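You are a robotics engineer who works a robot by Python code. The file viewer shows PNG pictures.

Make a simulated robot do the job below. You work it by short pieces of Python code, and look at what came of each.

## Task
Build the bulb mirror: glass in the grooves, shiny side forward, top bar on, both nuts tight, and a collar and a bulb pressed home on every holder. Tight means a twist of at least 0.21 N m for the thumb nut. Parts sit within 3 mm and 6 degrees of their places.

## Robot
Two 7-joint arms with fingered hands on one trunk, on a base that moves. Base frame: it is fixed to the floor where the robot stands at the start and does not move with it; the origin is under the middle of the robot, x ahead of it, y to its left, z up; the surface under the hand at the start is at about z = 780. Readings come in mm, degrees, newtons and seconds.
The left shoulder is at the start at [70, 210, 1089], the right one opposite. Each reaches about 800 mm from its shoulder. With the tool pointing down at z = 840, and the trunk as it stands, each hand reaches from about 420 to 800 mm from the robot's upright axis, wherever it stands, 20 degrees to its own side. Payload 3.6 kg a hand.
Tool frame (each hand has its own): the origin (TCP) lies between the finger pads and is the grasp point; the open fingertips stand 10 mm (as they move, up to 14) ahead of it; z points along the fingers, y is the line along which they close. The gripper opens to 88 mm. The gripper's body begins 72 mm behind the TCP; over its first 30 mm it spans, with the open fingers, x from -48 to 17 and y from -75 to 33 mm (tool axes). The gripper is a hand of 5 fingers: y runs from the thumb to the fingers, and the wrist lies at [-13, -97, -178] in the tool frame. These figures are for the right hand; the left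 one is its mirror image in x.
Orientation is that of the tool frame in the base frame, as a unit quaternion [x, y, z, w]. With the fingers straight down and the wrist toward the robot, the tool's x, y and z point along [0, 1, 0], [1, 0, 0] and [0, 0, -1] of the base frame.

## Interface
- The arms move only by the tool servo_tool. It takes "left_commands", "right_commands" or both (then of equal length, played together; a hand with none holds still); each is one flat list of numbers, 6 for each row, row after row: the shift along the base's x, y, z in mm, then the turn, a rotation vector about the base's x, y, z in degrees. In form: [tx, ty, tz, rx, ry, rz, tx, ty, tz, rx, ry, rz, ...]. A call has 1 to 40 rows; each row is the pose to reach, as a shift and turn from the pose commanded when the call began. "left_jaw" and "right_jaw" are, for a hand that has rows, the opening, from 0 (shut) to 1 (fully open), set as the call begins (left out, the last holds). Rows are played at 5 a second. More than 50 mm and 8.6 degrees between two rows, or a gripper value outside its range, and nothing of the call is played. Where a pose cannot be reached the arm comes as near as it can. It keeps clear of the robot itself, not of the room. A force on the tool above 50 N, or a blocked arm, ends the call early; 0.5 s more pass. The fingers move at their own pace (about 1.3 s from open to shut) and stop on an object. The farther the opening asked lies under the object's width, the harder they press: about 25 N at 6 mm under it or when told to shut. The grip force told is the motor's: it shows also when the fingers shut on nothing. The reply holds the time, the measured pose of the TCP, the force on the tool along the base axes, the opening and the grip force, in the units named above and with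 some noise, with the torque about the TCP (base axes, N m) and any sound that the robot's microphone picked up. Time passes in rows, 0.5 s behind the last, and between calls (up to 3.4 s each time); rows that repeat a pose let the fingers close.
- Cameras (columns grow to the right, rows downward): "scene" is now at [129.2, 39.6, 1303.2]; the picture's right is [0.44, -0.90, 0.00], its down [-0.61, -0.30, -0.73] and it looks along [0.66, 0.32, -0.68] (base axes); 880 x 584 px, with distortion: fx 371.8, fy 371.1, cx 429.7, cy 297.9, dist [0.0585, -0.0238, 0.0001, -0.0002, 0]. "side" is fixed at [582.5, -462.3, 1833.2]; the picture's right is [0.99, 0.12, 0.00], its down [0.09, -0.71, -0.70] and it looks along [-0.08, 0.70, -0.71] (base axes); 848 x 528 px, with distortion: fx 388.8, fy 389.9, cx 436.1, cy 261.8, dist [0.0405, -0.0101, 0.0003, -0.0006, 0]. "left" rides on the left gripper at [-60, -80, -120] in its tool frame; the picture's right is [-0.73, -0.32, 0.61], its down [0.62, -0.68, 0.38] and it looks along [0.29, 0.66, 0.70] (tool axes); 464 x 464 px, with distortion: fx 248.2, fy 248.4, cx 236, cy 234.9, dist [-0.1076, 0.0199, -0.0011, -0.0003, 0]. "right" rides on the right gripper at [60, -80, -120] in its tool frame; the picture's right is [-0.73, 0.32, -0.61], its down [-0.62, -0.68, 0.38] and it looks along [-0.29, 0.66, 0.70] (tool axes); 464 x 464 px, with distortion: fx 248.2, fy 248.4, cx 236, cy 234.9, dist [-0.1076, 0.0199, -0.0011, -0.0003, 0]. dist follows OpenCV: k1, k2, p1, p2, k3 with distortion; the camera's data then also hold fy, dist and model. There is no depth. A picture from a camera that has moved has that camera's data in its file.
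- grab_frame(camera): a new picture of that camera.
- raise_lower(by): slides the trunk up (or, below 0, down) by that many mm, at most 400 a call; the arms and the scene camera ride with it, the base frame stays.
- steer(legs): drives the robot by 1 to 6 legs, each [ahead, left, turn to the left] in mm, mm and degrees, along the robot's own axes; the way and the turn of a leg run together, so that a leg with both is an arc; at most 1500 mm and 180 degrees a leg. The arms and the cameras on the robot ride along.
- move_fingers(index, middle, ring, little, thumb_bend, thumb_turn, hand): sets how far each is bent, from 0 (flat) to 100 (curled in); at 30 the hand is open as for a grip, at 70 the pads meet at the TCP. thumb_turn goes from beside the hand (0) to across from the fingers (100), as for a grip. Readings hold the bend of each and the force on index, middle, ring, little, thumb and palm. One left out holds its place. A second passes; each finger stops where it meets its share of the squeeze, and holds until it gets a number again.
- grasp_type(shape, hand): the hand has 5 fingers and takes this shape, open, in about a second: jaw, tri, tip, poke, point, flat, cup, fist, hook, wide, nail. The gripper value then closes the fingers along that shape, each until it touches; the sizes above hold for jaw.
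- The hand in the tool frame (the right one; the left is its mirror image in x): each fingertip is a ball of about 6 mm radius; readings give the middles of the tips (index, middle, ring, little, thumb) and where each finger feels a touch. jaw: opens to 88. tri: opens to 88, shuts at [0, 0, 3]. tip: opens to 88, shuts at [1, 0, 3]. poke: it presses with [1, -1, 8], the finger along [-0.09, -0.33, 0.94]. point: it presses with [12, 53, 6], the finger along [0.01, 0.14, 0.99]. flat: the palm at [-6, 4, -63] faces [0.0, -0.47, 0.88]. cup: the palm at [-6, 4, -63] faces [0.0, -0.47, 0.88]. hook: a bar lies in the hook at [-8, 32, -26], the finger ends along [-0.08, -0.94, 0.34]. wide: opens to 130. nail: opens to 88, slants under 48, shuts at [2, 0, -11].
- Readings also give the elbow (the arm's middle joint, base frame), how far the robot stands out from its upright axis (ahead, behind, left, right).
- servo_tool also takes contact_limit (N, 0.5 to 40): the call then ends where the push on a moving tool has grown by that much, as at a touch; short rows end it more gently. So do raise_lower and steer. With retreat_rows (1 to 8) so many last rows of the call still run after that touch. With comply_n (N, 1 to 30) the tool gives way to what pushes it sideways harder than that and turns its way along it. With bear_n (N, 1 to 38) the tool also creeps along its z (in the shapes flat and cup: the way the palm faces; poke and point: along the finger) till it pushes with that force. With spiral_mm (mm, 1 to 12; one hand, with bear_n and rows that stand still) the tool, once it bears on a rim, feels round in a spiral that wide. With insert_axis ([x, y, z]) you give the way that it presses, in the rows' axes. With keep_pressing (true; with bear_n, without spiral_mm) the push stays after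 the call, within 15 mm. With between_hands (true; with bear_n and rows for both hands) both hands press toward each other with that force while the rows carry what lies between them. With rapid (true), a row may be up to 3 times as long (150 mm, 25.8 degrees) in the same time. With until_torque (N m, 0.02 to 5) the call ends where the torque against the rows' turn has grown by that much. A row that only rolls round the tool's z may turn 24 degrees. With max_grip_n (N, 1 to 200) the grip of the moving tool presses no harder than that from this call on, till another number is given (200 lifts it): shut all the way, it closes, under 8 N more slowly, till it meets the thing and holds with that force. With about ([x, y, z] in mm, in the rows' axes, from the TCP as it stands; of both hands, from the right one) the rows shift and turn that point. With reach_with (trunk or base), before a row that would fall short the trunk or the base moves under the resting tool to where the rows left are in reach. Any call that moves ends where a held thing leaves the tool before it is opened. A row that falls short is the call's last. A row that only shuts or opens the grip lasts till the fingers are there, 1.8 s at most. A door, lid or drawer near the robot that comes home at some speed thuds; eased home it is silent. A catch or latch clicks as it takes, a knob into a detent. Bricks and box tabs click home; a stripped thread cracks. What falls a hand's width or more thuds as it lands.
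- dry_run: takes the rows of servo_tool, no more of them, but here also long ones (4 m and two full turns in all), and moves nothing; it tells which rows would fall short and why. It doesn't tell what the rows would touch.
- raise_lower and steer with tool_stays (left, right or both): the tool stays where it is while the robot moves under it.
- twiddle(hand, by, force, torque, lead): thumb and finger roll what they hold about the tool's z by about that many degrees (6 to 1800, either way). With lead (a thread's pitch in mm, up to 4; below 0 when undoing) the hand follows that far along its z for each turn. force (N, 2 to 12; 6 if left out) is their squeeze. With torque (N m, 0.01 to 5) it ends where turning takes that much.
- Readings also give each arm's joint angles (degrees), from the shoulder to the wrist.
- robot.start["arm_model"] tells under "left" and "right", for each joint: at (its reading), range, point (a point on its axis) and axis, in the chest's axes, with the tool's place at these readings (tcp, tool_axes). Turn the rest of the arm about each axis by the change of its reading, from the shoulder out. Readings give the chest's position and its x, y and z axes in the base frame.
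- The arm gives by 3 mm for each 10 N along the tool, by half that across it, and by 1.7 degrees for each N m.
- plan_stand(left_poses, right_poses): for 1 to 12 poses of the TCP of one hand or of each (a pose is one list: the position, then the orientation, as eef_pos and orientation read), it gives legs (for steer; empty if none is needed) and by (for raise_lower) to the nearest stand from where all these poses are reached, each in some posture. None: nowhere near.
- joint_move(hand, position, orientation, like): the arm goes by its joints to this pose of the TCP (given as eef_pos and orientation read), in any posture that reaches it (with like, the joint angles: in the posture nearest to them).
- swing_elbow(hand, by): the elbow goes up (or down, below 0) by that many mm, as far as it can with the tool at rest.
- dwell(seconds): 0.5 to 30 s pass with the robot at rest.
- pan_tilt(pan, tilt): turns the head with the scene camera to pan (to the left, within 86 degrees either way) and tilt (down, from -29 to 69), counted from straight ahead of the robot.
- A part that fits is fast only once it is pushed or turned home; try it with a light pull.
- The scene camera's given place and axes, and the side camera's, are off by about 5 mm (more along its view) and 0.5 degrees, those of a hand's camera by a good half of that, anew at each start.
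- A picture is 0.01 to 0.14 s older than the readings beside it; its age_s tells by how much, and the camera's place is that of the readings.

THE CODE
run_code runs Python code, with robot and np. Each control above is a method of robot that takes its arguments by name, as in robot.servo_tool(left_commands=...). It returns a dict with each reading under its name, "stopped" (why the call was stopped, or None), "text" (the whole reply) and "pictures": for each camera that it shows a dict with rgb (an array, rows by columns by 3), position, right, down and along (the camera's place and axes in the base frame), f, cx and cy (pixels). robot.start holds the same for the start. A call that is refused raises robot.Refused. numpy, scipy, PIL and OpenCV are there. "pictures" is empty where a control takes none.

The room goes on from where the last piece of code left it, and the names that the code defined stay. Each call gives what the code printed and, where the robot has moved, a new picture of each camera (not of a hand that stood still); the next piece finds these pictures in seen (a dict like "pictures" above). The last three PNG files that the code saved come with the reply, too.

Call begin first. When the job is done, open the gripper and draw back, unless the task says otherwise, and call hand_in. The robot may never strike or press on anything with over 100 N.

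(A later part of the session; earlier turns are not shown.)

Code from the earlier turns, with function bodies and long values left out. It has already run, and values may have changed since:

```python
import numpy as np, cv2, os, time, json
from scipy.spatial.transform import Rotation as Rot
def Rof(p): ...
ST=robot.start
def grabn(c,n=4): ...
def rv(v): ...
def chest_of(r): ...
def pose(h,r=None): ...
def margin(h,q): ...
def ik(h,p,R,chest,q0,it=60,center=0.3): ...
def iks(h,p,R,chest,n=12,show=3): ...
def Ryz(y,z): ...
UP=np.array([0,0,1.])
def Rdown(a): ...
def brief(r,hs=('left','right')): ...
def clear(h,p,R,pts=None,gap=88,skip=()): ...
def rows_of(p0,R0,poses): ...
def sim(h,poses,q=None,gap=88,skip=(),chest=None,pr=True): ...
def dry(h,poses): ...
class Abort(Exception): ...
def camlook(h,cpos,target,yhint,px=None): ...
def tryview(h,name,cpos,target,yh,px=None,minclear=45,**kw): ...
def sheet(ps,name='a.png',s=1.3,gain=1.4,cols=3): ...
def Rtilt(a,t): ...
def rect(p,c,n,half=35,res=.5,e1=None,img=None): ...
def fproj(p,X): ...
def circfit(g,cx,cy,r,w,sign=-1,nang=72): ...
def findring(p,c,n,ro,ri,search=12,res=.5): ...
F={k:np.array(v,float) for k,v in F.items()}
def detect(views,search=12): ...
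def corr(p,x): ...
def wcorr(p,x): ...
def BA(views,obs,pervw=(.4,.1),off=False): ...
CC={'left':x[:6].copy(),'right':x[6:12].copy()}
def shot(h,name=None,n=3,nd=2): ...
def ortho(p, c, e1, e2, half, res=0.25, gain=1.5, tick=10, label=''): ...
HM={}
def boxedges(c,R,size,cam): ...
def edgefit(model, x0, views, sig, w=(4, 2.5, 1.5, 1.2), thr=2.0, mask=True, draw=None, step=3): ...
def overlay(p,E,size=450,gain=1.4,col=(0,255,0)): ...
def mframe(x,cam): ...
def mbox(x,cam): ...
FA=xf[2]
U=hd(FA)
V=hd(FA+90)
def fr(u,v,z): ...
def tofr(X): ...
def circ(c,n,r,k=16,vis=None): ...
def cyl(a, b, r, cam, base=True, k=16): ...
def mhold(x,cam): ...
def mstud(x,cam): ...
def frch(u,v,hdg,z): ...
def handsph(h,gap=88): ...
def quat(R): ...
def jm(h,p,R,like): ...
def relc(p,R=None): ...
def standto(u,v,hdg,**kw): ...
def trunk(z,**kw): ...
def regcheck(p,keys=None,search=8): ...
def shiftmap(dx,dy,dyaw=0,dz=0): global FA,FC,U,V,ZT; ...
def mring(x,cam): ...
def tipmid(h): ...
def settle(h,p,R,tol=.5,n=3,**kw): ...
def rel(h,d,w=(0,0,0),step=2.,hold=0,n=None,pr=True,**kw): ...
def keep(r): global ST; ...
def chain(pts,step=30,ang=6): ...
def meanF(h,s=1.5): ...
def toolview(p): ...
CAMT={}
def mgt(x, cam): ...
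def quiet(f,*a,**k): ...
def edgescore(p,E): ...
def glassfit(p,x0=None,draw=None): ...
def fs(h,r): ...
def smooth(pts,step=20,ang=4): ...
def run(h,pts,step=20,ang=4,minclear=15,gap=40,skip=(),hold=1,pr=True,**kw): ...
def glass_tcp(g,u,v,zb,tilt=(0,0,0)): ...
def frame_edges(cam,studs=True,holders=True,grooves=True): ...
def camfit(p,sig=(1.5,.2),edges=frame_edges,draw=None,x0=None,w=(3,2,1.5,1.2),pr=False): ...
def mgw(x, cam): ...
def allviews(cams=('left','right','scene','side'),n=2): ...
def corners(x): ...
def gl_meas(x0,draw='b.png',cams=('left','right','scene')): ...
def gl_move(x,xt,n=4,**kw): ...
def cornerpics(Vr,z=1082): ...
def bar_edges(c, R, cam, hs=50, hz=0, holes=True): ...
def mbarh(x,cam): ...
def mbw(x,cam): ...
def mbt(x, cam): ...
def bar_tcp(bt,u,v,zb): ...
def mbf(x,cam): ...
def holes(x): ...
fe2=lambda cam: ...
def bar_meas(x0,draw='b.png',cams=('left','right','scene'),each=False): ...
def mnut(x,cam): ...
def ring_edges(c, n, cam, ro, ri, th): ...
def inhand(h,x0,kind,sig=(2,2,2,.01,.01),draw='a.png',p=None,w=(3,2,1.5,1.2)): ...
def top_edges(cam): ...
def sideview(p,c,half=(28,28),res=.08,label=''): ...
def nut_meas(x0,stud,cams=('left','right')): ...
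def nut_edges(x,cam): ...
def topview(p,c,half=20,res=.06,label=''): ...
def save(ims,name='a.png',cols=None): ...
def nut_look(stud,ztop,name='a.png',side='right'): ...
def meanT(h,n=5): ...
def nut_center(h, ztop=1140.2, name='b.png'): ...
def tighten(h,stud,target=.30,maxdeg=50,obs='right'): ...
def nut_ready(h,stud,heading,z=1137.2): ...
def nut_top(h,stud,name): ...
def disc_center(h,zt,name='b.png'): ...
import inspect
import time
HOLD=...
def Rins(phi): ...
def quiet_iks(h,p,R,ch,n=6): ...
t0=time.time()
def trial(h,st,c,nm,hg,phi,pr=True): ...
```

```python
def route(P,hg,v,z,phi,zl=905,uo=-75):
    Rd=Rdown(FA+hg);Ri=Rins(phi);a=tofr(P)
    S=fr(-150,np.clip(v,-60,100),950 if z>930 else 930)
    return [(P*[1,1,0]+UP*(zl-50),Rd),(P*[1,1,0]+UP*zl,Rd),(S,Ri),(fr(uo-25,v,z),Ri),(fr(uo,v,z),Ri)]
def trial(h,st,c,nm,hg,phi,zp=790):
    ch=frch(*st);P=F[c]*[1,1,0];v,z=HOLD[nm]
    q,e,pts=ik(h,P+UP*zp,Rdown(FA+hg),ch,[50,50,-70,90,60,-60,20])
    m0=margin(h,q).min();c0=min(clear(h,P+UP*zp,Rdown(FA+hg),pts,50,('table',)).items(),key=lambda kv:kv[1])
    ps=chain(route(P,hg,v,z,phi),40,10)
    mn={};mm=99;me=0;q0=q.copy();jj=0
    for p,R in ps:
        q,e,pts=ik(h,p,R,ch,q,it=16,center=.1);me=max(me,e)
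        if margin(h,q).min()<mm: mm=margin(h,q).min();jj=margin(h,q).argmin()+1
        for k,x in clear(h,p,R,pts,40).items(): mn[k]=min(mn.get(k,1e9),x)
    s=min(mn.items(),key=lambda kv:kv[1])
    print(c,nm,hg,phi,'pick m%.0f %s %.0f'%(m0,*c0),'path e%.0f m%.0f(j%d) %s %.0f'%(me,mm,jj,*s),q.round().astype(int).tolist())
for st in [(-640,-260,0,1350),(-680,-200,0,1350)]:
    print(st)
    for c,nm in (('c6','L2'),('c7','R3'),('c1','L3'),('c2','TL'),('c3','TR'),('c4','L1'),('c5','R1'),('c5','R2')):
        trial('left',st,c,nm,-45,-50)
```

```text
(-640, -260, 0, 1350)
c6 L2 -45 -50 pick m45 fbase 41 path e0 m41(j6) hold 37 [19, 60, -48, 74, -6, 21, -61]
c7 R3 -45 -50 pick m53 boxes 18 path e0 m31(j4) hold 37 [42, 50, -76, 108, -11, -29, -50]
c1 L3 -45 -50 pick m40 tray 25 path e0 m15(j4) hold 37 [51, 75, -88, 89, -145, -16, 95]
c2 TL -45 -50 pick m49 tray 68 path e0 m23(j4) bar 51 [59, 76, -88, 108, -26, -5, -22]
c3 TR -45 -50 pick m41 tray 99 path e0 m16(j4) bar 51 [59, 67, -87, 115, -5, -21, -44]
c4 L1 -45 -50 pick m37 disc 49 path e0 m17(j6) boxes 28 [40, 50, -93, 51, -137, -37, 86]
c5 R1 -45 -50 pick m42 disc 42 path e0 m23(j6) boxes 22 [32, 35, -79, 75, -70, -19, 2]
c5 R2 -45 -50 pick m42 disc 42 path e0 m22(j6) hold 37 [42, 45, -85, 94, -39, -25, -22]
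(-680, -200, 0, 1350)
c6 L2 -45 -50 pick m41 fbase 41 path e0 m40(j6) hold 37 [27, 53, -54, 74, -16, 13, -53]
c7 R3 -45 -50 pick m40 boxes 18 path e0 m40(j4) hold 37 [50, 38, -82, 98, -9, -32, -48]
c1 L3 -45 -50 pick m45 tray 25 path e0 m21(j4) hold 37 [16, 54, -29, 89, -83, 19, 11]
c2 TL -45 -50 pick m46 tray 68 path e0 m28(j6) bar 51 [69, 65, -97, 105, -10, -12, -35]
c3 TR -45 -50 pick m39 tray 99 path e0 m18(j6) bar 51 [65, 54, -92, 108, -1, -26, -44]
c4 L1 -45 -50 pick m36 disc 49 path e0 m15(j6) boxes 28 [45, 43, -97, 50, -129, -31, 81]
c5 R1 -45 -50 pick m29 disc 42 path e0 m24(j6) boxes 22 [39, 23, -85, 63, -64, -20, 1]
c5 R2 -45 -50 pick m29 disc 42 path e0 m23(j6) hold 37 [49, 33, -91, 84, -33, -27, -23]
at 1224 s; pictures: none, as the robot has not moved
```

```python
run('left',[(fr(-80,-80,1185),Rdown(FA-30)),(fr(-110,-60,1150),Rdown(FA-45))],minclear=15)
standto(-660,-230,0)
trunk(1350)
keep(robot.pan_tilt(pan=12,tilt=46))
brief(ST);print(tofr(pose('left')[0]),tofr(pose('right')[0]),tofr(ST['right_elbow']),tofr(chest_of(ST)[0]))
```

```text
  sim err 0 margin 6 [('nuts', 37), ('studR', 39), ('bar', 51)] q [ 80.  79. -94. 120.  82. -42.  -1.] elb [ 436.  639. 1389.]
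  err 1.4
t=1229 stop=None
 L p=[ 659.4  330.9 1149.1] y=[0.545, -0.839, -0.001] z=[-0.004, -0.001, -1.0] F=[0.2, -0.1, -0.4] T=[0.01, 0.0, -0.01] gap=43.9 gf=0.2 ff=[0.0, 0.0, 0.0, 0.0, 0.0, 0.0]
    q=[83, 80, -97, 121, 82, -42, 0] elb=[433, 641, 1389]
stop None
stand [-658.9 -230.6 1401.5] hdg 0.2
stop None [87.6, 277.1, 1349.3] [-886.0, 54.0]
t=1233 stop=None
 L p=[ 577.4  445.4 1096.5] y=[0.591, -0.807, -0.003] z=[-0.004, 0.001, -1.0] F=[-0.7, 0.4, -0.2] T=[-0.01, -0.02, 0.06] gap=43.9 gf=0.0 ff=[0.0, 0.0, 0.1, 0.0, 0.0, 0.0]
    q=[84, 80, -97, 121, 82, -42, 0] elb=[333, 743, 1337]
 R p=[ 589.1   57.4 1149.6] y=[0.998, 0.003, 0.059] z=[0.013, 0.963, -0.27] F=[0.4, 0.6, -0.1] T=[-0.01, 0.01, 0.04] gap=0.0 gf=0.1 ff=[0.1, 0.0, 0.0, 0.0, 0.1, 0.1]
    q=[94, 52, -128, 94, 44, 32, 114] elb=[264, -210, 1344]
[-214.7   35.8 1096.5] [-123.7 -341.6 1149.6] [-387.2 -670.3 1344. ] [-659.7 -229.3 1349.3]
at 1233 s; pictures: scene, right, left, side
```

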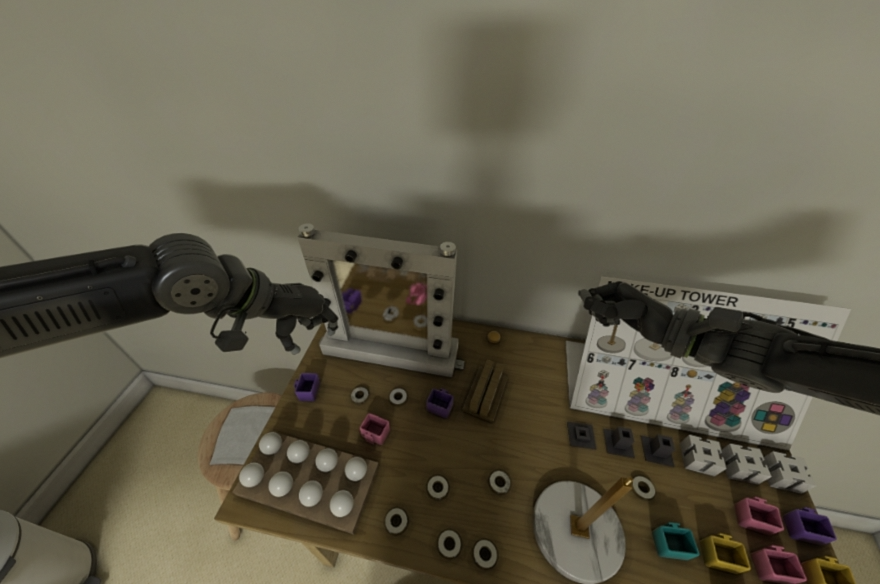

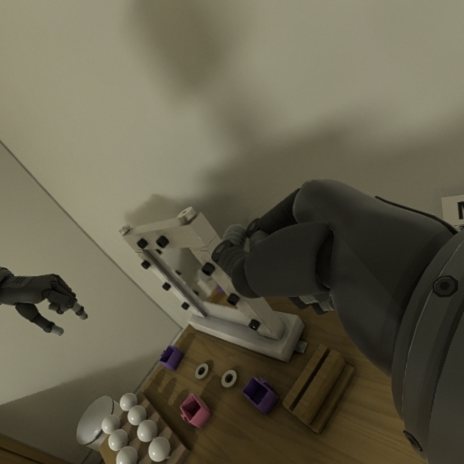

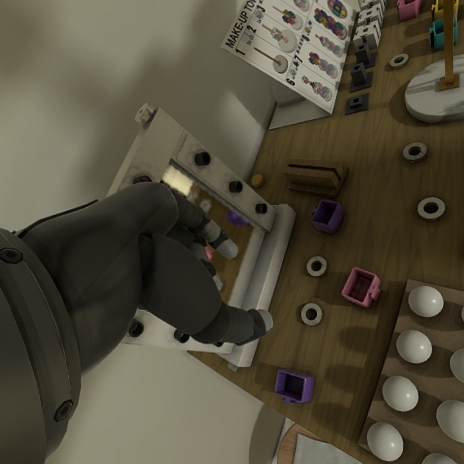

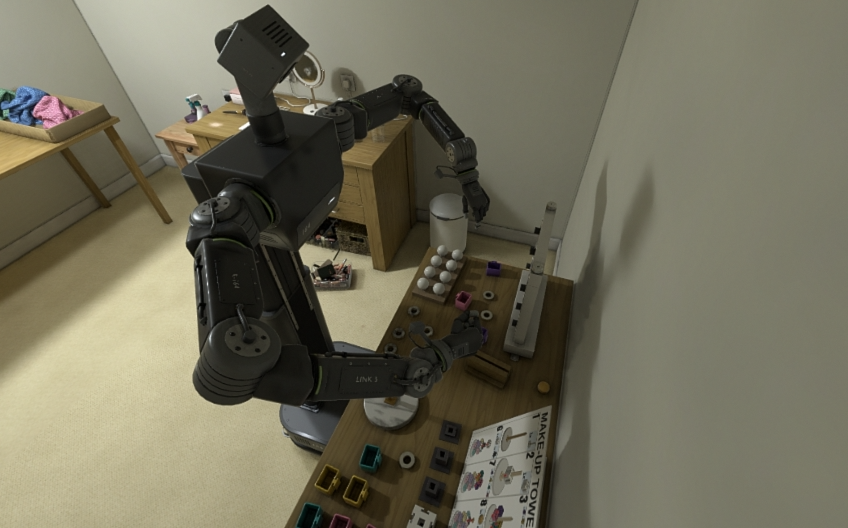

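```python
def ring_tool(h,ztop=791.3,name='b.png',guess=(0,0)):
    p=grabn(h,3);q=toolview(p);p0,R0=pose(h);n=R0.T@UP;c=R0.T@np.array([0,0,ztop-p0[2]])+np.r_[guess,0]
    o=findring(q,c,-n,19.15,10.55,search=10,res=.25)
    if name: save([ortho(q,o['X'],[1,0,0],[0,1,0],26,.1,0,5)],name)
    print('  ring in tool',o['X'],'r %.1f %.1f q %.2f m %.2f'%(o['r'],o['rin'],o['q'],o['m']));return o
h='left';P=F['c6']*[1,1,0];Rd=Rdown(FA-45)
run(h,[(P+UP*900,Rd),(P+UP*812,Rd)],gap=52,left_jaw=.6,minclear=12)
o=ring_tool(h);fs(h,ST);p0,R0=pose(h);print(tofr(p0+R0@o['X']))
```

```text
sim err 0 margin 24 [('table', 23), ('fbase', 48), ('boxes', 52)] q [ 39.  40. -71.  57. 102. -28. -56.] elb [ 396.  606. 1160.]
  err 1.4
t=1238 stop=None
 L p=[656.5 425.1 812.5] y=[0.547, -0.837, 0.002] z=[0.001, -0.002, -1.0] F=[-0.9, -0.2, -0.2] T=[0.0, -0.01, -0.01] gap=51.1 gf=0.0 ff=[0.0, 0.0, 0.0, 0.0, 0.0, 0.0]
    q=[46, 42, -86, 58, 116, -22, -59] elb=[412, 612, 1177]
  ring in tool [ 0.4 -1.1 21.2] r 18.9 10.5 q 0.64 m 0.73
1237.5 tips [[0.1, 31.9, 2.9], [8.5, -3.1, -39.7], [0.4, -33.4, 2.2]] ff [0.0, 0.0, 0.0, 0.0, 0.0, 0.0] gf 0.0 [46.0, 93.0, 95.0, 96.0, 47.0, 100.0] tip
[-133.5   33.1  791.3]
at 1237 s; pictures: scene, left, side, b.png
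```

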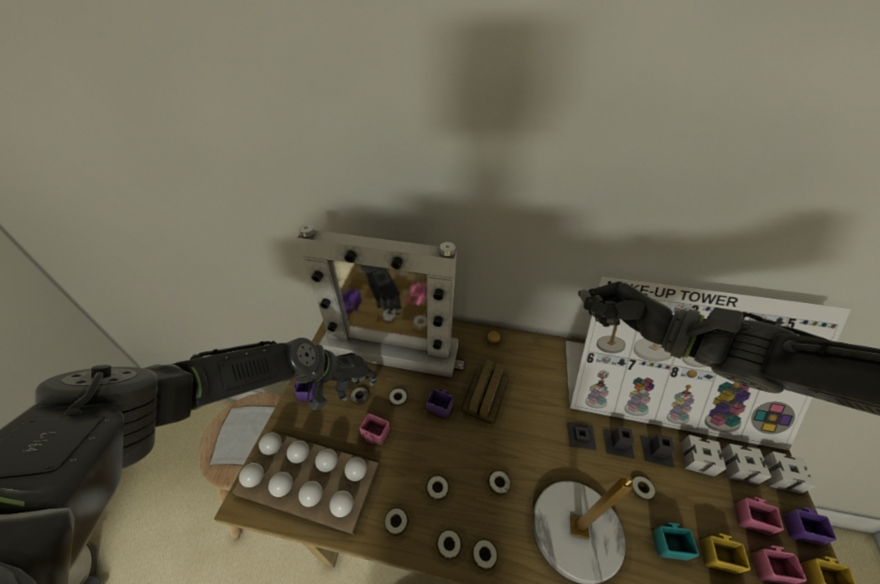

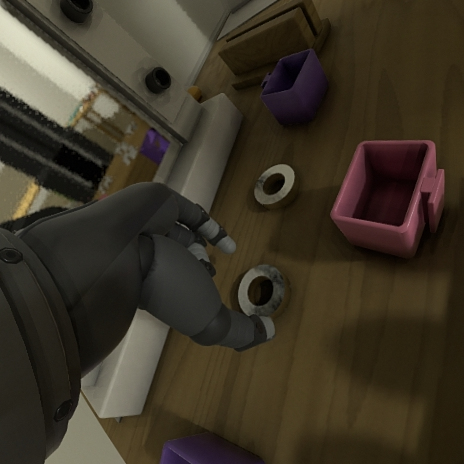

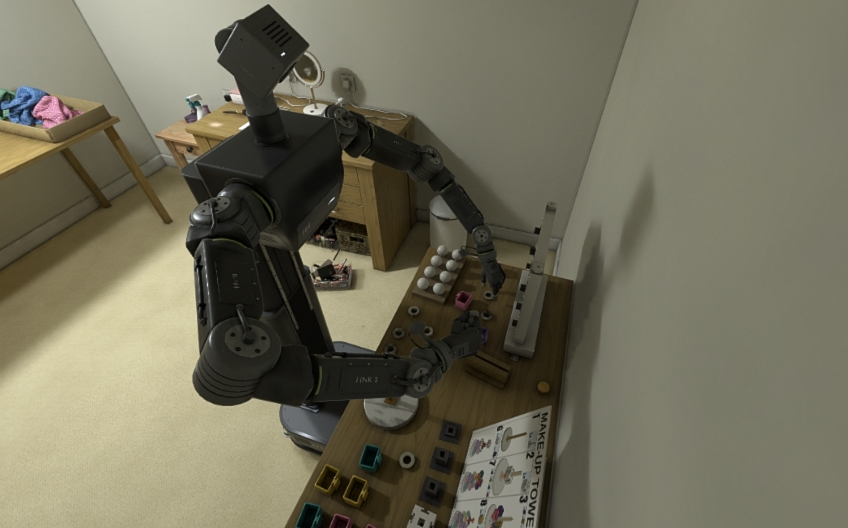

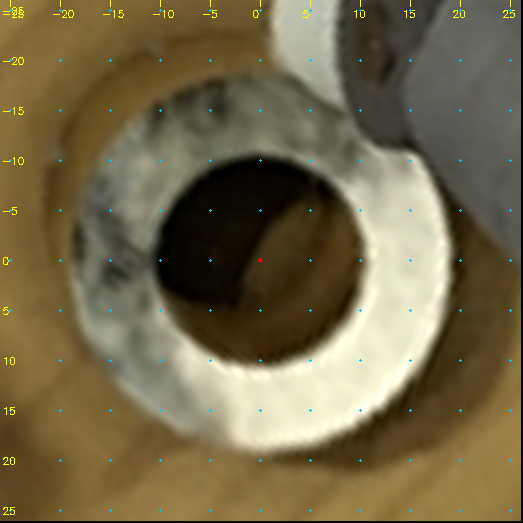

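```python
def mpose(h,n=3):
    rs=[robot.dwell(seconds=.5) for _ in range(n)];keep(rs[-1]);ST[h+'_eef_pos']=list(np.mean([r[h+'_eef_pos'] for r in rs],0))
    qs=Rot.from_quat([r[h+'_orientation'] for r in rs]).mean();ST[h+'_orientation']=list(qs.as_quat());return pose(h)
e=R0@[o['X'][0],o['X'][1]+.5,0]
rel(h,e+[0,0,-17],step=4,hold=1,contact_limit=3,pr=False)
r=rel(h,[0,0,-8],step=.7,contact_limit=1.5);print(meanF(h,1),pose(h)[0])
o=ring_tool(h)
```

```text
t=1242 stop=stopped in row 12 (left hand): the force on the tool changed by as much as was asked; the commanded pose now lies on the row's line, as far along as the tool got
 L p=[657.8 424.6 789.2] y=[0.547, -0.837, 0.001] z=[-0.001, -0.002, -1.0] F=[-0.4, 0.9, 1.6] T=[0.0, 0.02, 0.0] gap=52.1 gf=0.1 ff=[0.2, 0.0, 0.0, 0.0, 0.2, 0.0]
    q=[42, 37, -81, 50, 118, -24, -67] elb=[401, 591, 1157]
[0.4 0.1 0.3] [657.8 424.6 789.2]
  ring in tool [ 0.5 -1.6 -2.1] r 18.9 10.5 q 0.40 m 0.56
at 1243 s; pictures: scene, left, side, b.png
```

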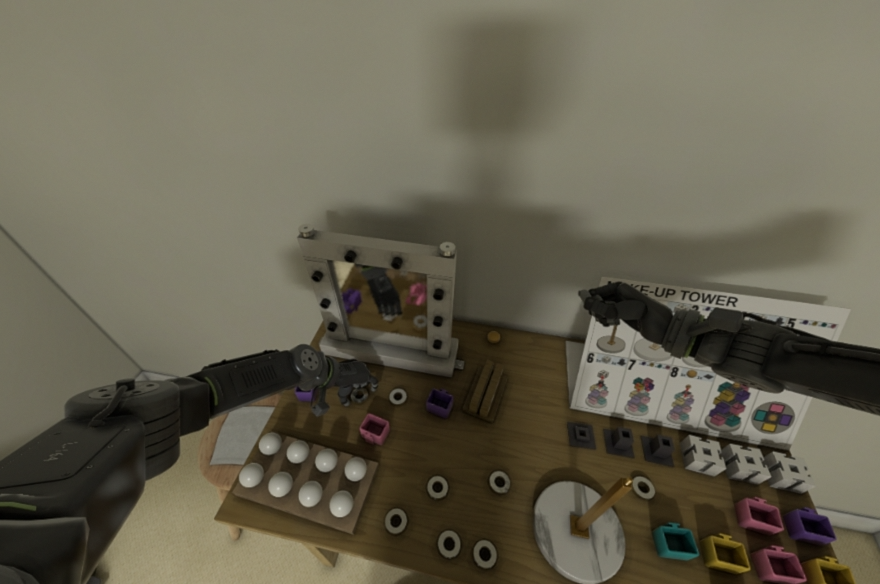

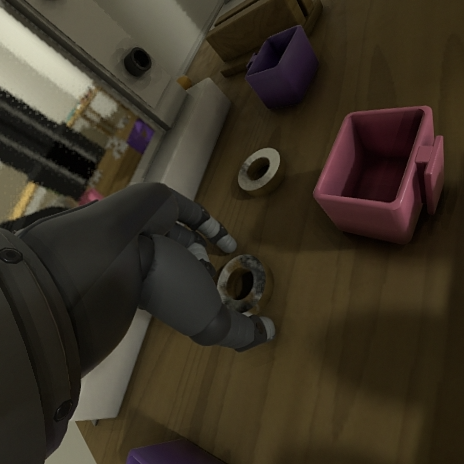

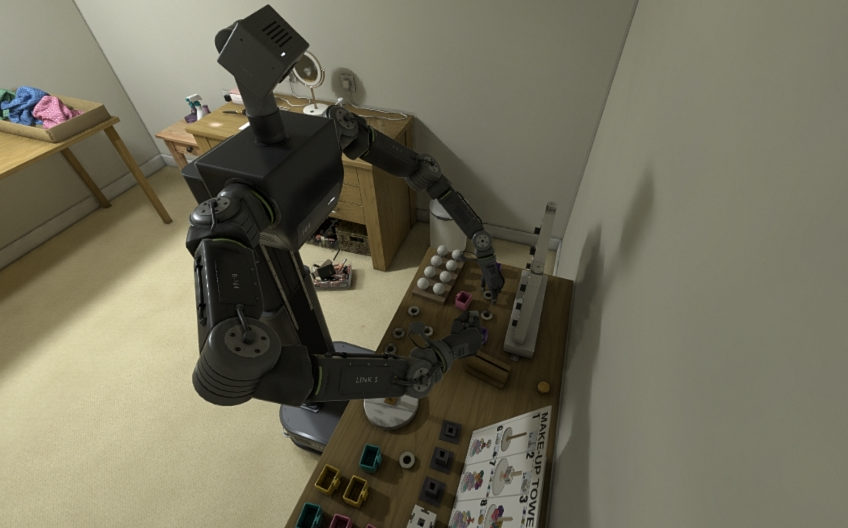

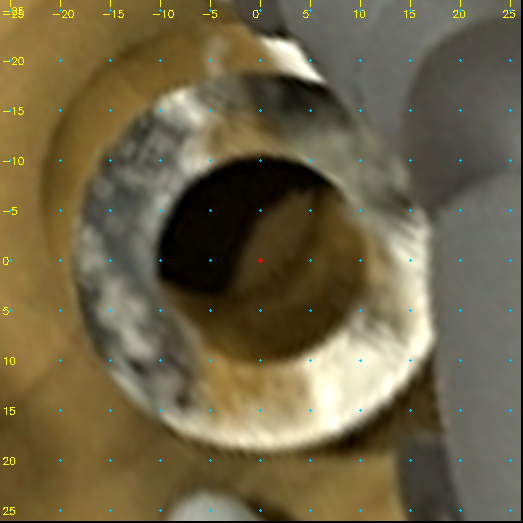

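```python
p0,R0=pose(h)
rel(h,R0@[.7,-.3,-.8],n=1,hold=1,pr=False)
r=rel(h,[0,0,0],n=1,hold=8,left_jaw=0,max_grip_n=9);fs(h,r)
r=rel(h,[0,0,40],step=5,hold=2);fs(h,r)
print(meanF(h,2))
x=inhand(h,[0,-.5,-1.8,0,0],'c',sig=(2,2,1.5,2,2))
q=toolview(grabn(h,3));save([ortho(q,x[:3],[1,0,0],[0,1,0],28,.1,0,5)],'b.png')
```

```text
t=1246 stop=None
 L p=[657.  426.3 790.3] y=[0.547, -0.837, 0.001] z=[-0.001, -0.002, -1.0] F=[-0.1, -0.3, 0.6] T=[0.02, -0.01, 0.01] gap=31.3 gf=9.5 ff=[8.3, 0.1, 0.0, 0.1, 8.3, 0.0]
    q=[43, 37, -81, 50, 118, -24, -67] elb=[404, 595, 1164]
1246.1 tips [[0.3, 21.3, 2.8], [8.3, -1.6, -48.8], [0.2, -23.2, 2.4]] ff [8.3, 0.1, 0.0, 0.1, 8.3, 0.0] gf 9.5 [56.0, 100.0, 100.0, 100.0, 55.0, 100.0] tip
t=1248 stop=None
 L p=[657.2 424.4 830.2] y=[0.547, -0.837, 0.002] z=[0.001, -0.002, -1.0] F=[0.0, -0.6, -0.2] T=[-0.01, -0.03, 0.01] gap=31.3 gf=8.7 ff=[8.3, 0.1, 0.0, 0.1, 8.3, 0.0]
    q=[49, 44, -88, 63, 111, -22, -53] elb=[412, 625, 1191]
1248.2 tips [[0.3, 21.3, 2.8], [8.3, -1.6, -48.8], [0.2, -23.2, 2.4]] ff [8.3, 0.1, 0.0, 0.1, 8.3, 0.0] gf 8.7 [56.0, 100.0, 100.0, 100.0, 55.0, 100.0] tip
[ 0.2 -0.1 -0. ]
edgefit n [84] med 0.18 x [0.67, 0.39, 0.65, 0.52, -0.06]
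at 1250 s; pictures: scene, left, side, a.png, b.png
```

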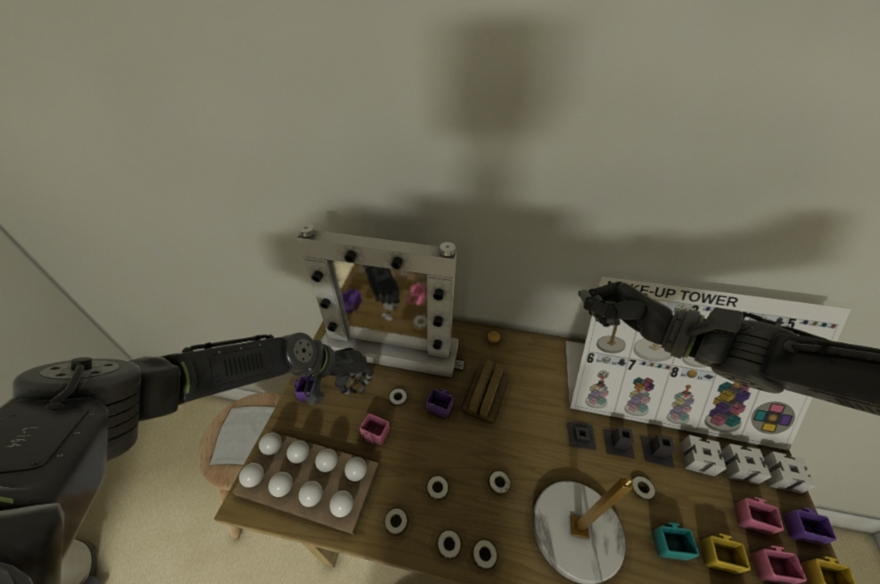

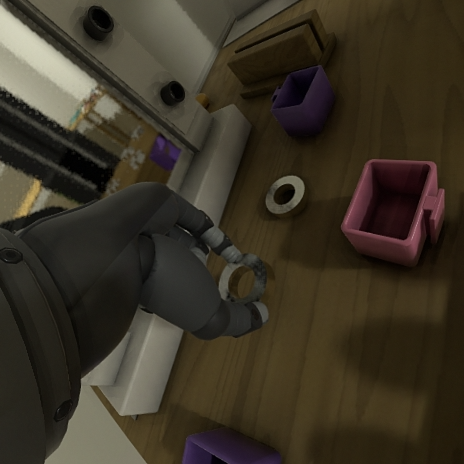

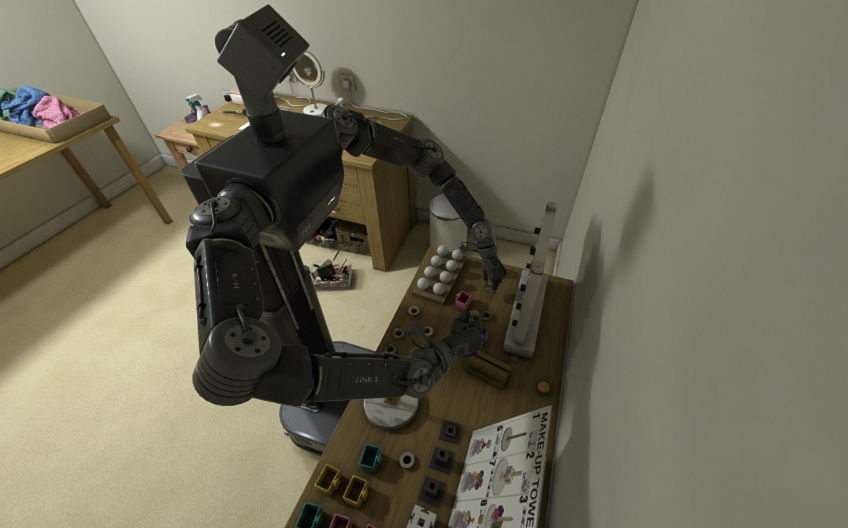

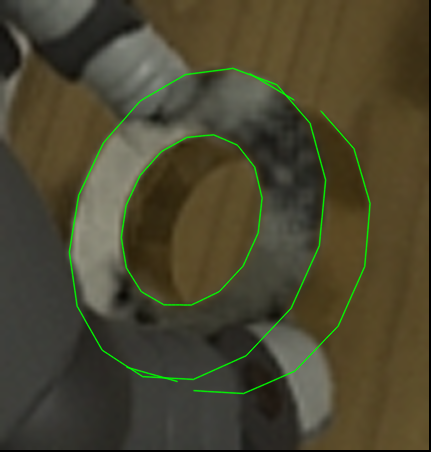

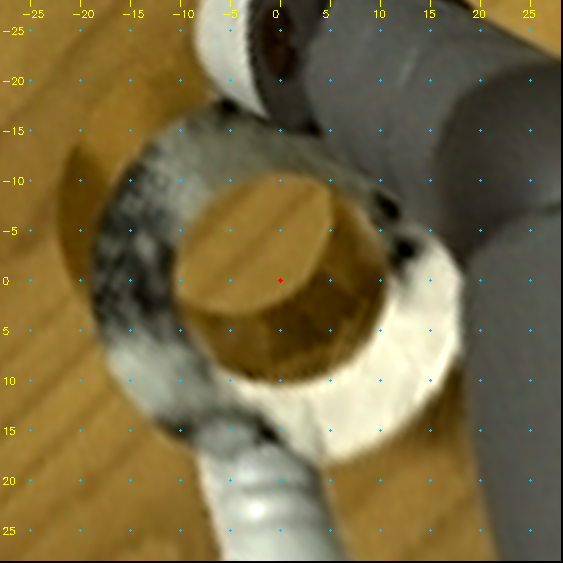

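```python
nm='R3';v,z=HOLD[nm];phi=-50
rt=route(P,-45,v,z,phi,uo=-85)
run(h,rt[1:],step=25,ang=5,gap=34);fs(h,ST)
print(tofr(pose(h)[0]))
cp,R=camlook('right',fr(-60,-330,1100),fr(-35,-125,1041),U)
print(tofr(cp),R.round(2));c,e,q=sim('right',smooth([pose('right'),(cp,R)]),gap=0)
print(dry('right',smooth([pose('right'),(cp,R)]))['text'][:300])
```

```text
sim err 0 margin 33 [('hold', 46), ('table', 46), ('boxes', 49)] q [ 46.  45. -79. 106. -11. -32. -49.] elb [ 406.  625. 1188.]
  err 1.5
t=1258 stop=None
 L p=[ 670.7  262.7 1042. ] y=[-0.156, -0.75, -0.643] z=[0.979, -0.206, 0.003] F=[0.1, -0.9, -0.5] T=[-0.02, 0.01, -0.02] gap=30.7 gf=9.1 ff=[8.3, 0.0, 0.0, 0.0, 8.4, 0.0]
    q=[56, 46, -92, 107, -18, -34, -35] elb=[425, 626, 1214]
1257.9 tips [[-0.2, 20.4, 3.2], [8.3, -1.6, -48.8], [0.7, -24.0, 2.6]] ff [8.3, 0.0, 0.0, 0.0, 8.4, 0.0] gf 9.1 [57.0, 100.0, 100.0, 100.0, 55.0, 100.0] tip
[ -85.9 -123.9 1042. ]
[ -44.8 -208.6 1002.5] [[ 0.1  1.  -0.3]
 [ 0.3  0.2  0.9]
 [ 1.  -0.1 -0.2]]
  sim err 21 margin 0 [('postR', 51), ('hold', 67), ('pole', 75)] q [  61.   -2. -112.    2.   14.   69.  151.] elb [ 377.   40. 1193.]
right hand would fall short: row 12, 13, 14 (row 12: the arm is stretched; short by 7.0 mm and 1.0 degrees; the last pose is in reach with the trunk moved by -50.0 mm; with reach_with the robot looks for a place from which the rows are in reach)
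right fingertips at the last pose, as now bent (base f
at 1258 s; pictures: scene, left, side
```

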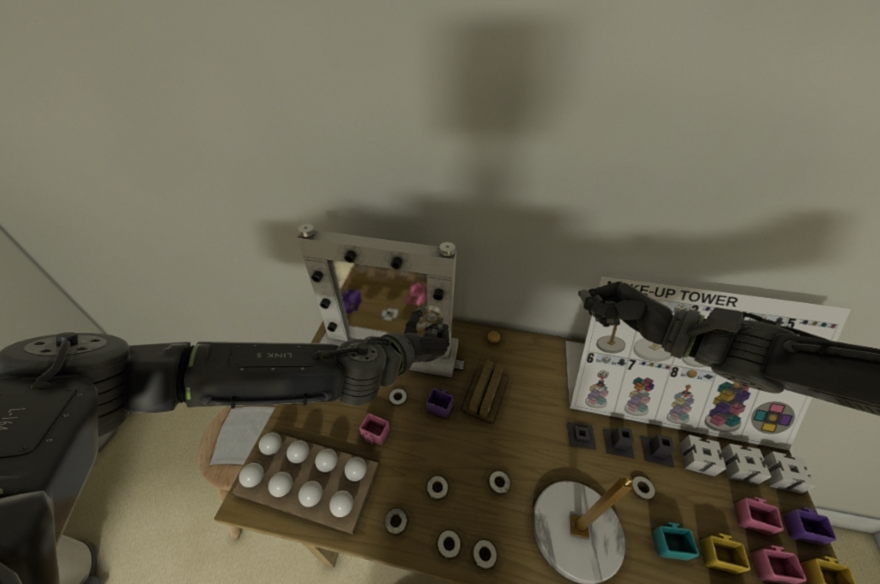

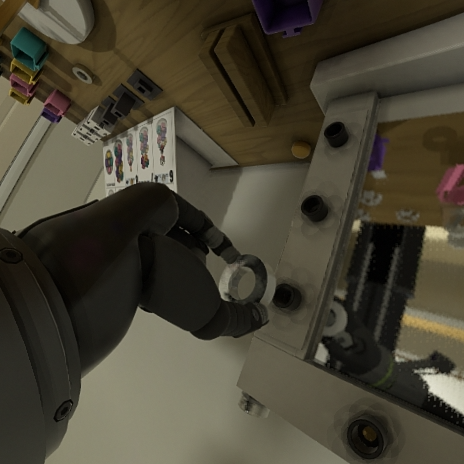

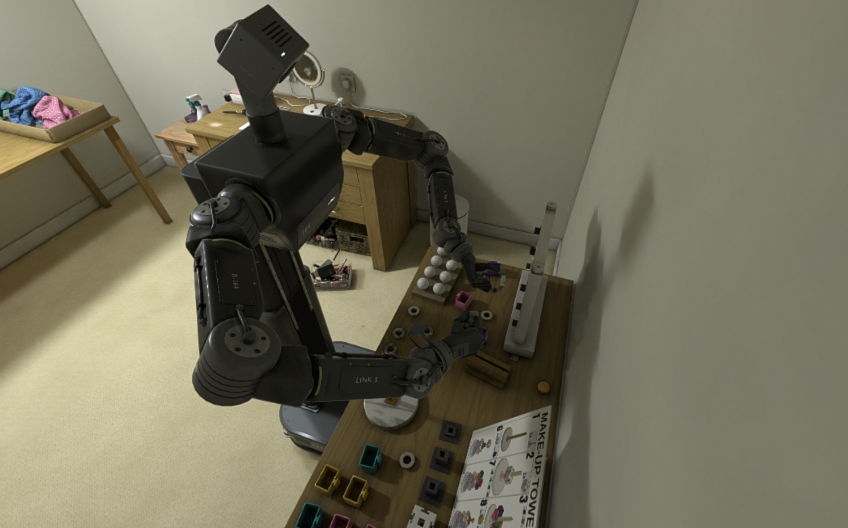

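```python
cp,R=camlook('right',fr(-110,-320,1105),fr(-35,-125,1041),U)
try: run('right',[(cp,R)],gap=0,minclear=25)
except Abort as e: print(e)
pl=corr(grabn('left',4),CC['left'])
plr,xx=camfit(pl,(1.5,.2),edges=fe2,draw='a.png',pr=True)
ims=[ortho(plr,fr(-30.6,v,z),-V,-UP,22,.08,0,5,'R3'),ortho(plr,fr(-29,*HOLD['TR']),-V,-UP,22,.08,0,5,'TR'),ortho(plr,fr(-30.6,*HOLD['R2']),-V,-UP,22,.08,0,5,'R2')]
save(ims,'b.png')
```

```text
sim err 0 margin 23 [('postR', 60), ('hold', 71), ('pole', 85)] q [  67.   20. -111.   53.   29.   31.  129.] elb [ 360.  -78. 1224.]
  err 0.9
t=1262 stop=None
 R p=[ 677.   175.  1005.6] y=[0.998, 0.016, -0.067] z=[-0.036, 0.951, -0.307] F=[-0.3, -0.6, 0.7] T=[-0.01, 0.02, 0.02] gap=0.0 gf=0.1 ff=[0.1, 0.1, 0.0, 0.0, 0.1, 0.1]
    q=[72, 18, -124, 54, 47, 35, 120] elb=[369, -69, 1246]
  cam left edgefit n [209] med 0.2 x [3.3, -2.69, 4.24, 0.49, 0.54, -0.02]
at 1262 s; pictures: scene, right, side, a.png, b.png
```

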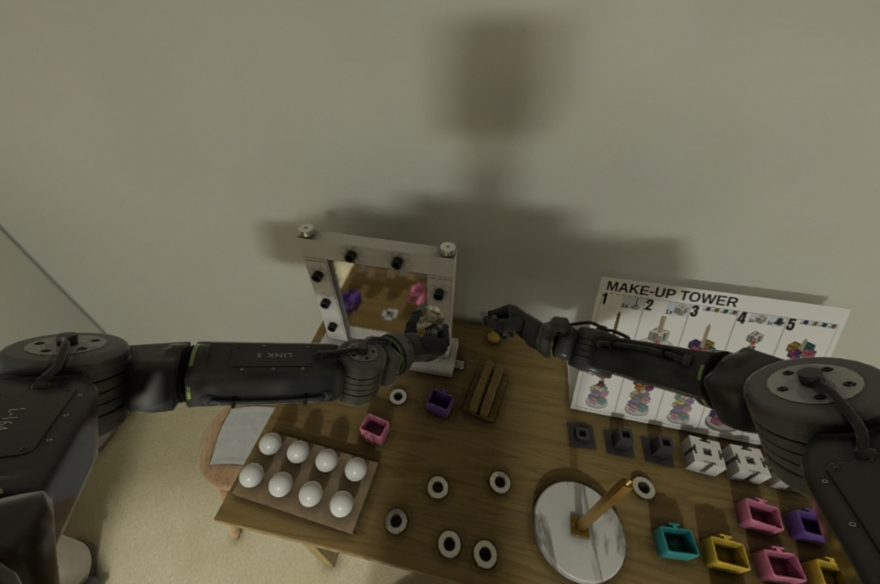

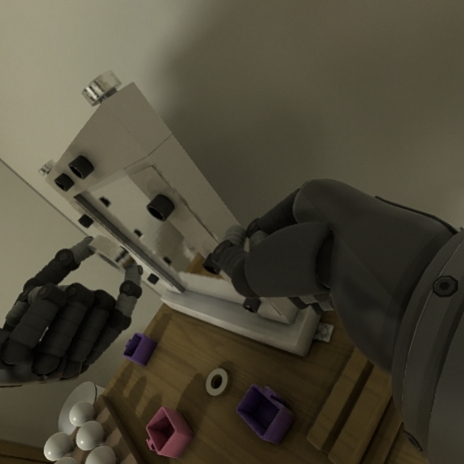

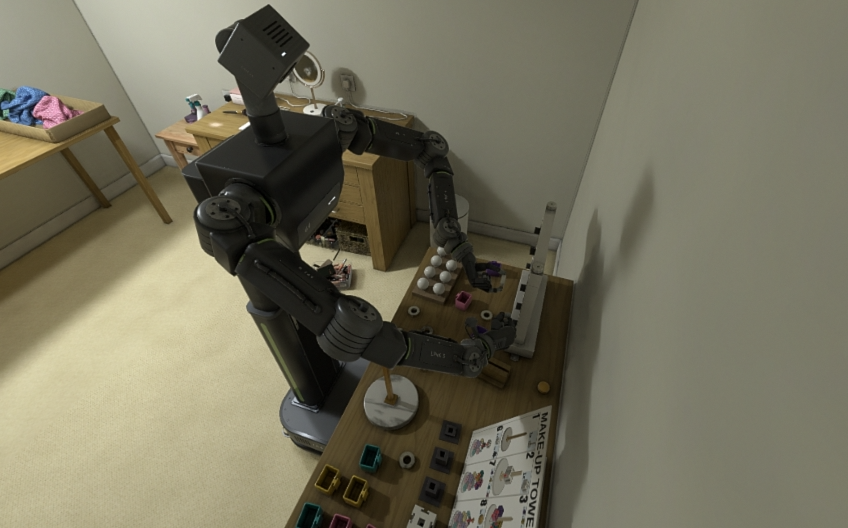

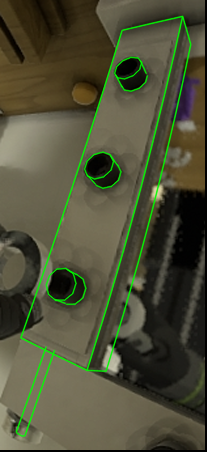

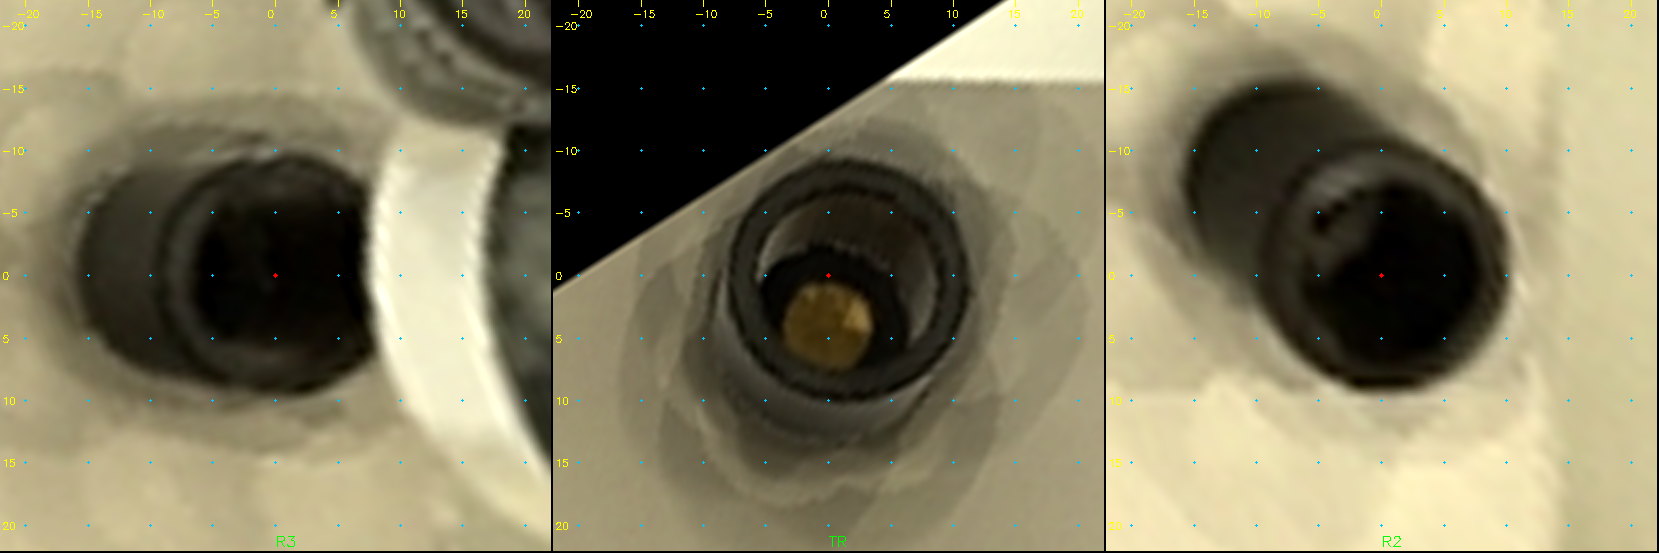

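```python
HU={k:(-15.,-29.) if k[0]=='T' else (-16.9,-30.6) for k in HOLD}
def hold_edges(names):
    def f(cam):
        E=[]
        for k in names: E+=cyl(fr(HU[k][0],*HOLD[k]),fr(HU[k][1],*HOLD[k]),9.6,cam,k=14)
        return E
    return f
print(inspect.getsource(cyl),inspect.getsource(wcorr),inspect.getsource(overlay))
def toolof(p):
    t,Rc=CAMT[p['cam']];Rt=Rof(p)@Rc.T;return np.array(p['position'])-Rt@t,Rt
pl=corr(grabn('left',4),CC['left']);pr_=corr(grabn('right',4),CC['right'])
print('kin',tofr(toolof(pl)[0]),tofr(pose('left')[0]))
plr,xx=camfit(pl,(4,.3),edges=hold_edges(['R1','R2','R3','TR']),pr=True)
prr,xx=camfit(pr_,(4,.3),edges=hold_edges(['R3','TR','TL','L3']),pr=True)
pt,Rt=toolof(plr);print(tofr(pt))
cen=pt+Rt@[-.3,-1,-1.4]
def ov(p,E,c,half=60,s=5):
    uv=fproj(p,c)[0];x0,y0=int(uv[0]-half),int(uv[1]-half)
    M=np.array([[s,0,-s*x0+(s-1)/2],[0,s,-s*y0+(s-1)/2]]);im=cv2.warpAffine(p['rgb'],M,(2*half*s,2*half*s),flags=cv2.INTER_CUBIC)
    im=np.clip((im/np.percentile(im,99.5))**.8*255,0,255).astype(np.uint8)
    for a,b,vv in E:
        if vv:
            w=fproj(p,np.array([a,b]))@M[:,:2].T+M[:,2];cv2.line(im,tuple((w[0]*16).astype(int)),tuple((w[1]*16).astype(int)),(0,255,0),1,cv2.LINE_AA,4)
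    return im
save([ov(p,hold_edges(['R1','R2','R3','TR','TL'])(p['position'])+ring_edges(cen,-Rt[:,2],p['position'],19.15,10.55,10),fr(-55,v,z),80,5) for p in (plr,prr)],'a.png')
```

```text
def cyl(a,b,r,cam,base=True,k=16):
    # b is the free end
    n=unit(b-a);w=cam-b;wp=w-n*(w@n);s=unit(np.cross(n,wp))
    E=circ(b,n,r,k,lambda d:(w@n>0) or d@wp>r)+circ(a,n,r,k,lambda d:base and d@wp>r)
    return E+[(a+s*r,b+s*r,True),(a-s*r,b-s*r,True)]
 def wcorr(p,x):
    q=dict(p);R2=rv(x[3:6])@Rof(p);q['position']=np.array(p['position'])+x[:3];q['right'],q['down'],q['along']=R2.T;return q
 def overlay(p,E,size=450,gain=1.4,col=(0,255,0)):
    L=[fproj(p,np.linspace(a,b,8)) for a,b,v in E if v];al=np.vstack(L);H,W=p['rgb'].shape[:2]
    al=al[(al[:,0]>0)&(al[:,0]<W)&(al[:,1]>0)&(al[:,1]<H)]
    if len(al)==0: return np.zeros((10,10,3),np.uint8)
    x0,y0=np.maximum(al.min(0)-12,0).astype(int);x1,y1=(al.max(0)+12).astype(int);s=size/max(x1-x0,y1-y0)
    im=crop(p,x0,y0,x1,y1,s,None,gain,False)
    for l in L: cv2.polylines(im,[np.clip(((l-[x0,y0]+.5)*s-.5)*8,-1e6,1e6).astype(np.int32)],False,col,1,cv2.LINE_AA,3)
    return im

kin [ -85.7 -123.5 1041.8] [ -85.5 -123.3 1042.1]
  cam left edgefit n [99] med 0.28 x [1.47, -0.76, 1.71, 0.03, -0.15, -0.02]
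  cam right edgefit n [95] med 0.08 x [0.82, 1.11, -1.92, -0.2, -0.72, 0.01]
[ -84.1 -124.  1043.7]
at 1262 s; pictures: a.png
```

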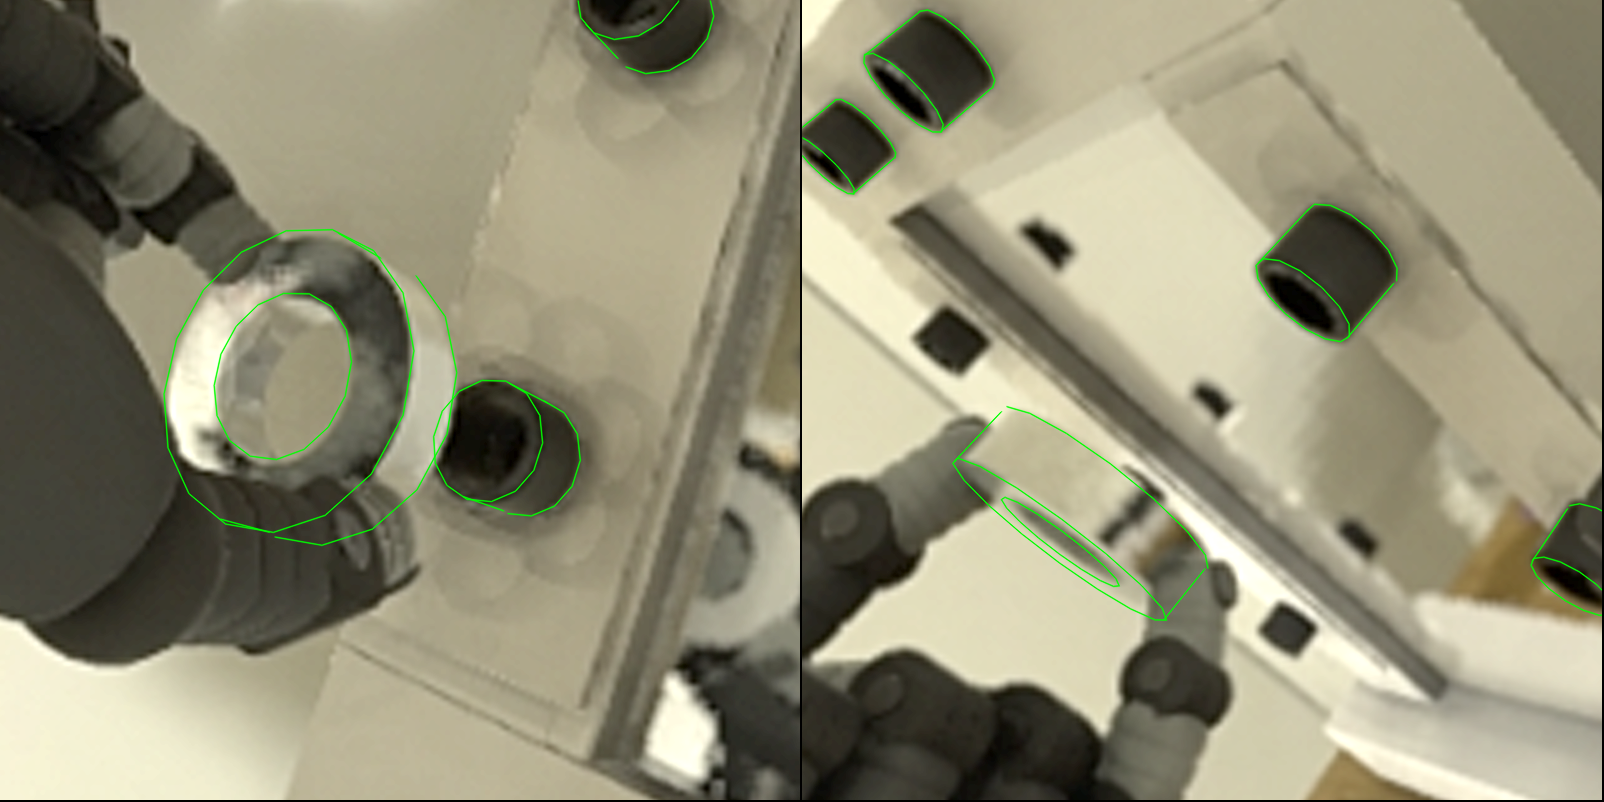

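```python
def polymask(p,pts,grow=3):
    m=np.zeros(p['rgb'].shape[:2],np.uint8);cv2.fillConvexPoly(m,cv2.convexHull(fproj(p,pts).round().astype(np.int32)),1);return cv2.dilate(m,np.ones((2*grow+1,)*2,np.uint8))
def ringpts(c,n,r,th): return np.array([e[0] for e in circ(c,n,r,16)+circ(c-n*th,n,r,16)])
def collar_in(h,p,zc=-1.4):
    t=np.array(ST[h+'_fingertips']);m=(t[0]+t[4])/2
    x=quiet(inhand,h,[m[0]-.5,m[1],zc,0,0],'c',sig=(1,1,.05,1.5,1.5),draw=None,p=p,w=(2,1.5,1.2))[0];return x
def reg(h,p,names,occ=None,sig=(4,.3)):
    q=corr(p,CC[h]);q['mask']=HM[h].copy()
    if occ is not None: q['mask']=q['mask']|polymask(toolview(p),occ).astype(q['mask'].dtype)
    q2,xx=camfit(q,sig,edges=hold_edges(names));return q2,xx
def look_c(h,nm,names,obs=None,name='a.png',x=None):
    p=grabn(h,4);x=collar_in(h,p) if x is None else x;n=rv([x[3],x[4],0])@[0,0,-1.]
    q,xx=reg(h,p,names,ringpts(x[:3],n,19.15,10));pt,Rt=toolof(q)
    c=pt+Rt@x[:3];nw=Rt@n;far=tofr(c-nw*10);e=np.array(HOLD[nm])-far[1:]
    print(' collar',x.round(2).tolist(),'reg',xx.round(2).tolist(),'far u %.1f need dv %.2f dz %.2f'%(far[0],*e),'tilt v %.1f z %.1f'%(np.degrees(-nw@V),np.degrees(-nw[2])))
    vs=[q]
    if obs: vs.append(camfit(corr(grabn(obs[0],3),CC[obs[0]]),(4,.3),edges=hold_edges(obs[1]))[0])
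    ims=[]
    for w in vs:
        E=hold_edges([nm])(w['position'])+ring_edges(c,nw,w['position'],19.15,10.55,10)
        ims+=[ov(w,E,fr(-33,*HOLD[nm]),45,5),ov(w,[],fr(-33,*HOLD[nm]),45,5)]
    save(ims,name);return e,far[0],x
NB={'R3':['R1','R2','R3','TR']}
e,uf,x=look_c(h,nm,NB[nm])
rel(h,U*(-38-uf)+V*e[0]+UP*e[1],step=6,hold=2,contact_limit=3,pr=False)
e,uf,x=look_c(h,nm,NB[nm],('right',['R3','TR','TL']))
```

```text
collar [-0.02, -1.82, -1.38, 0.81, -0.77] reg [1.43, -1.0, 1.75, 0.04, -0.13, 0.03] far u -75.4 need dv -2.41 dz -3.69 tilt v 1.2 z 0.0
 collar [-0.01, -1.8, -1.38, 1.03, -0.63] reg [-0.26, 0.09, 1.24, -0.09, -0.01, -0.05] far u -38.4 need dv -0.20 dz 1.30 tilt v 1.1 z 0.4
at 1264 s; pictures: scene, left, side, a.png
```

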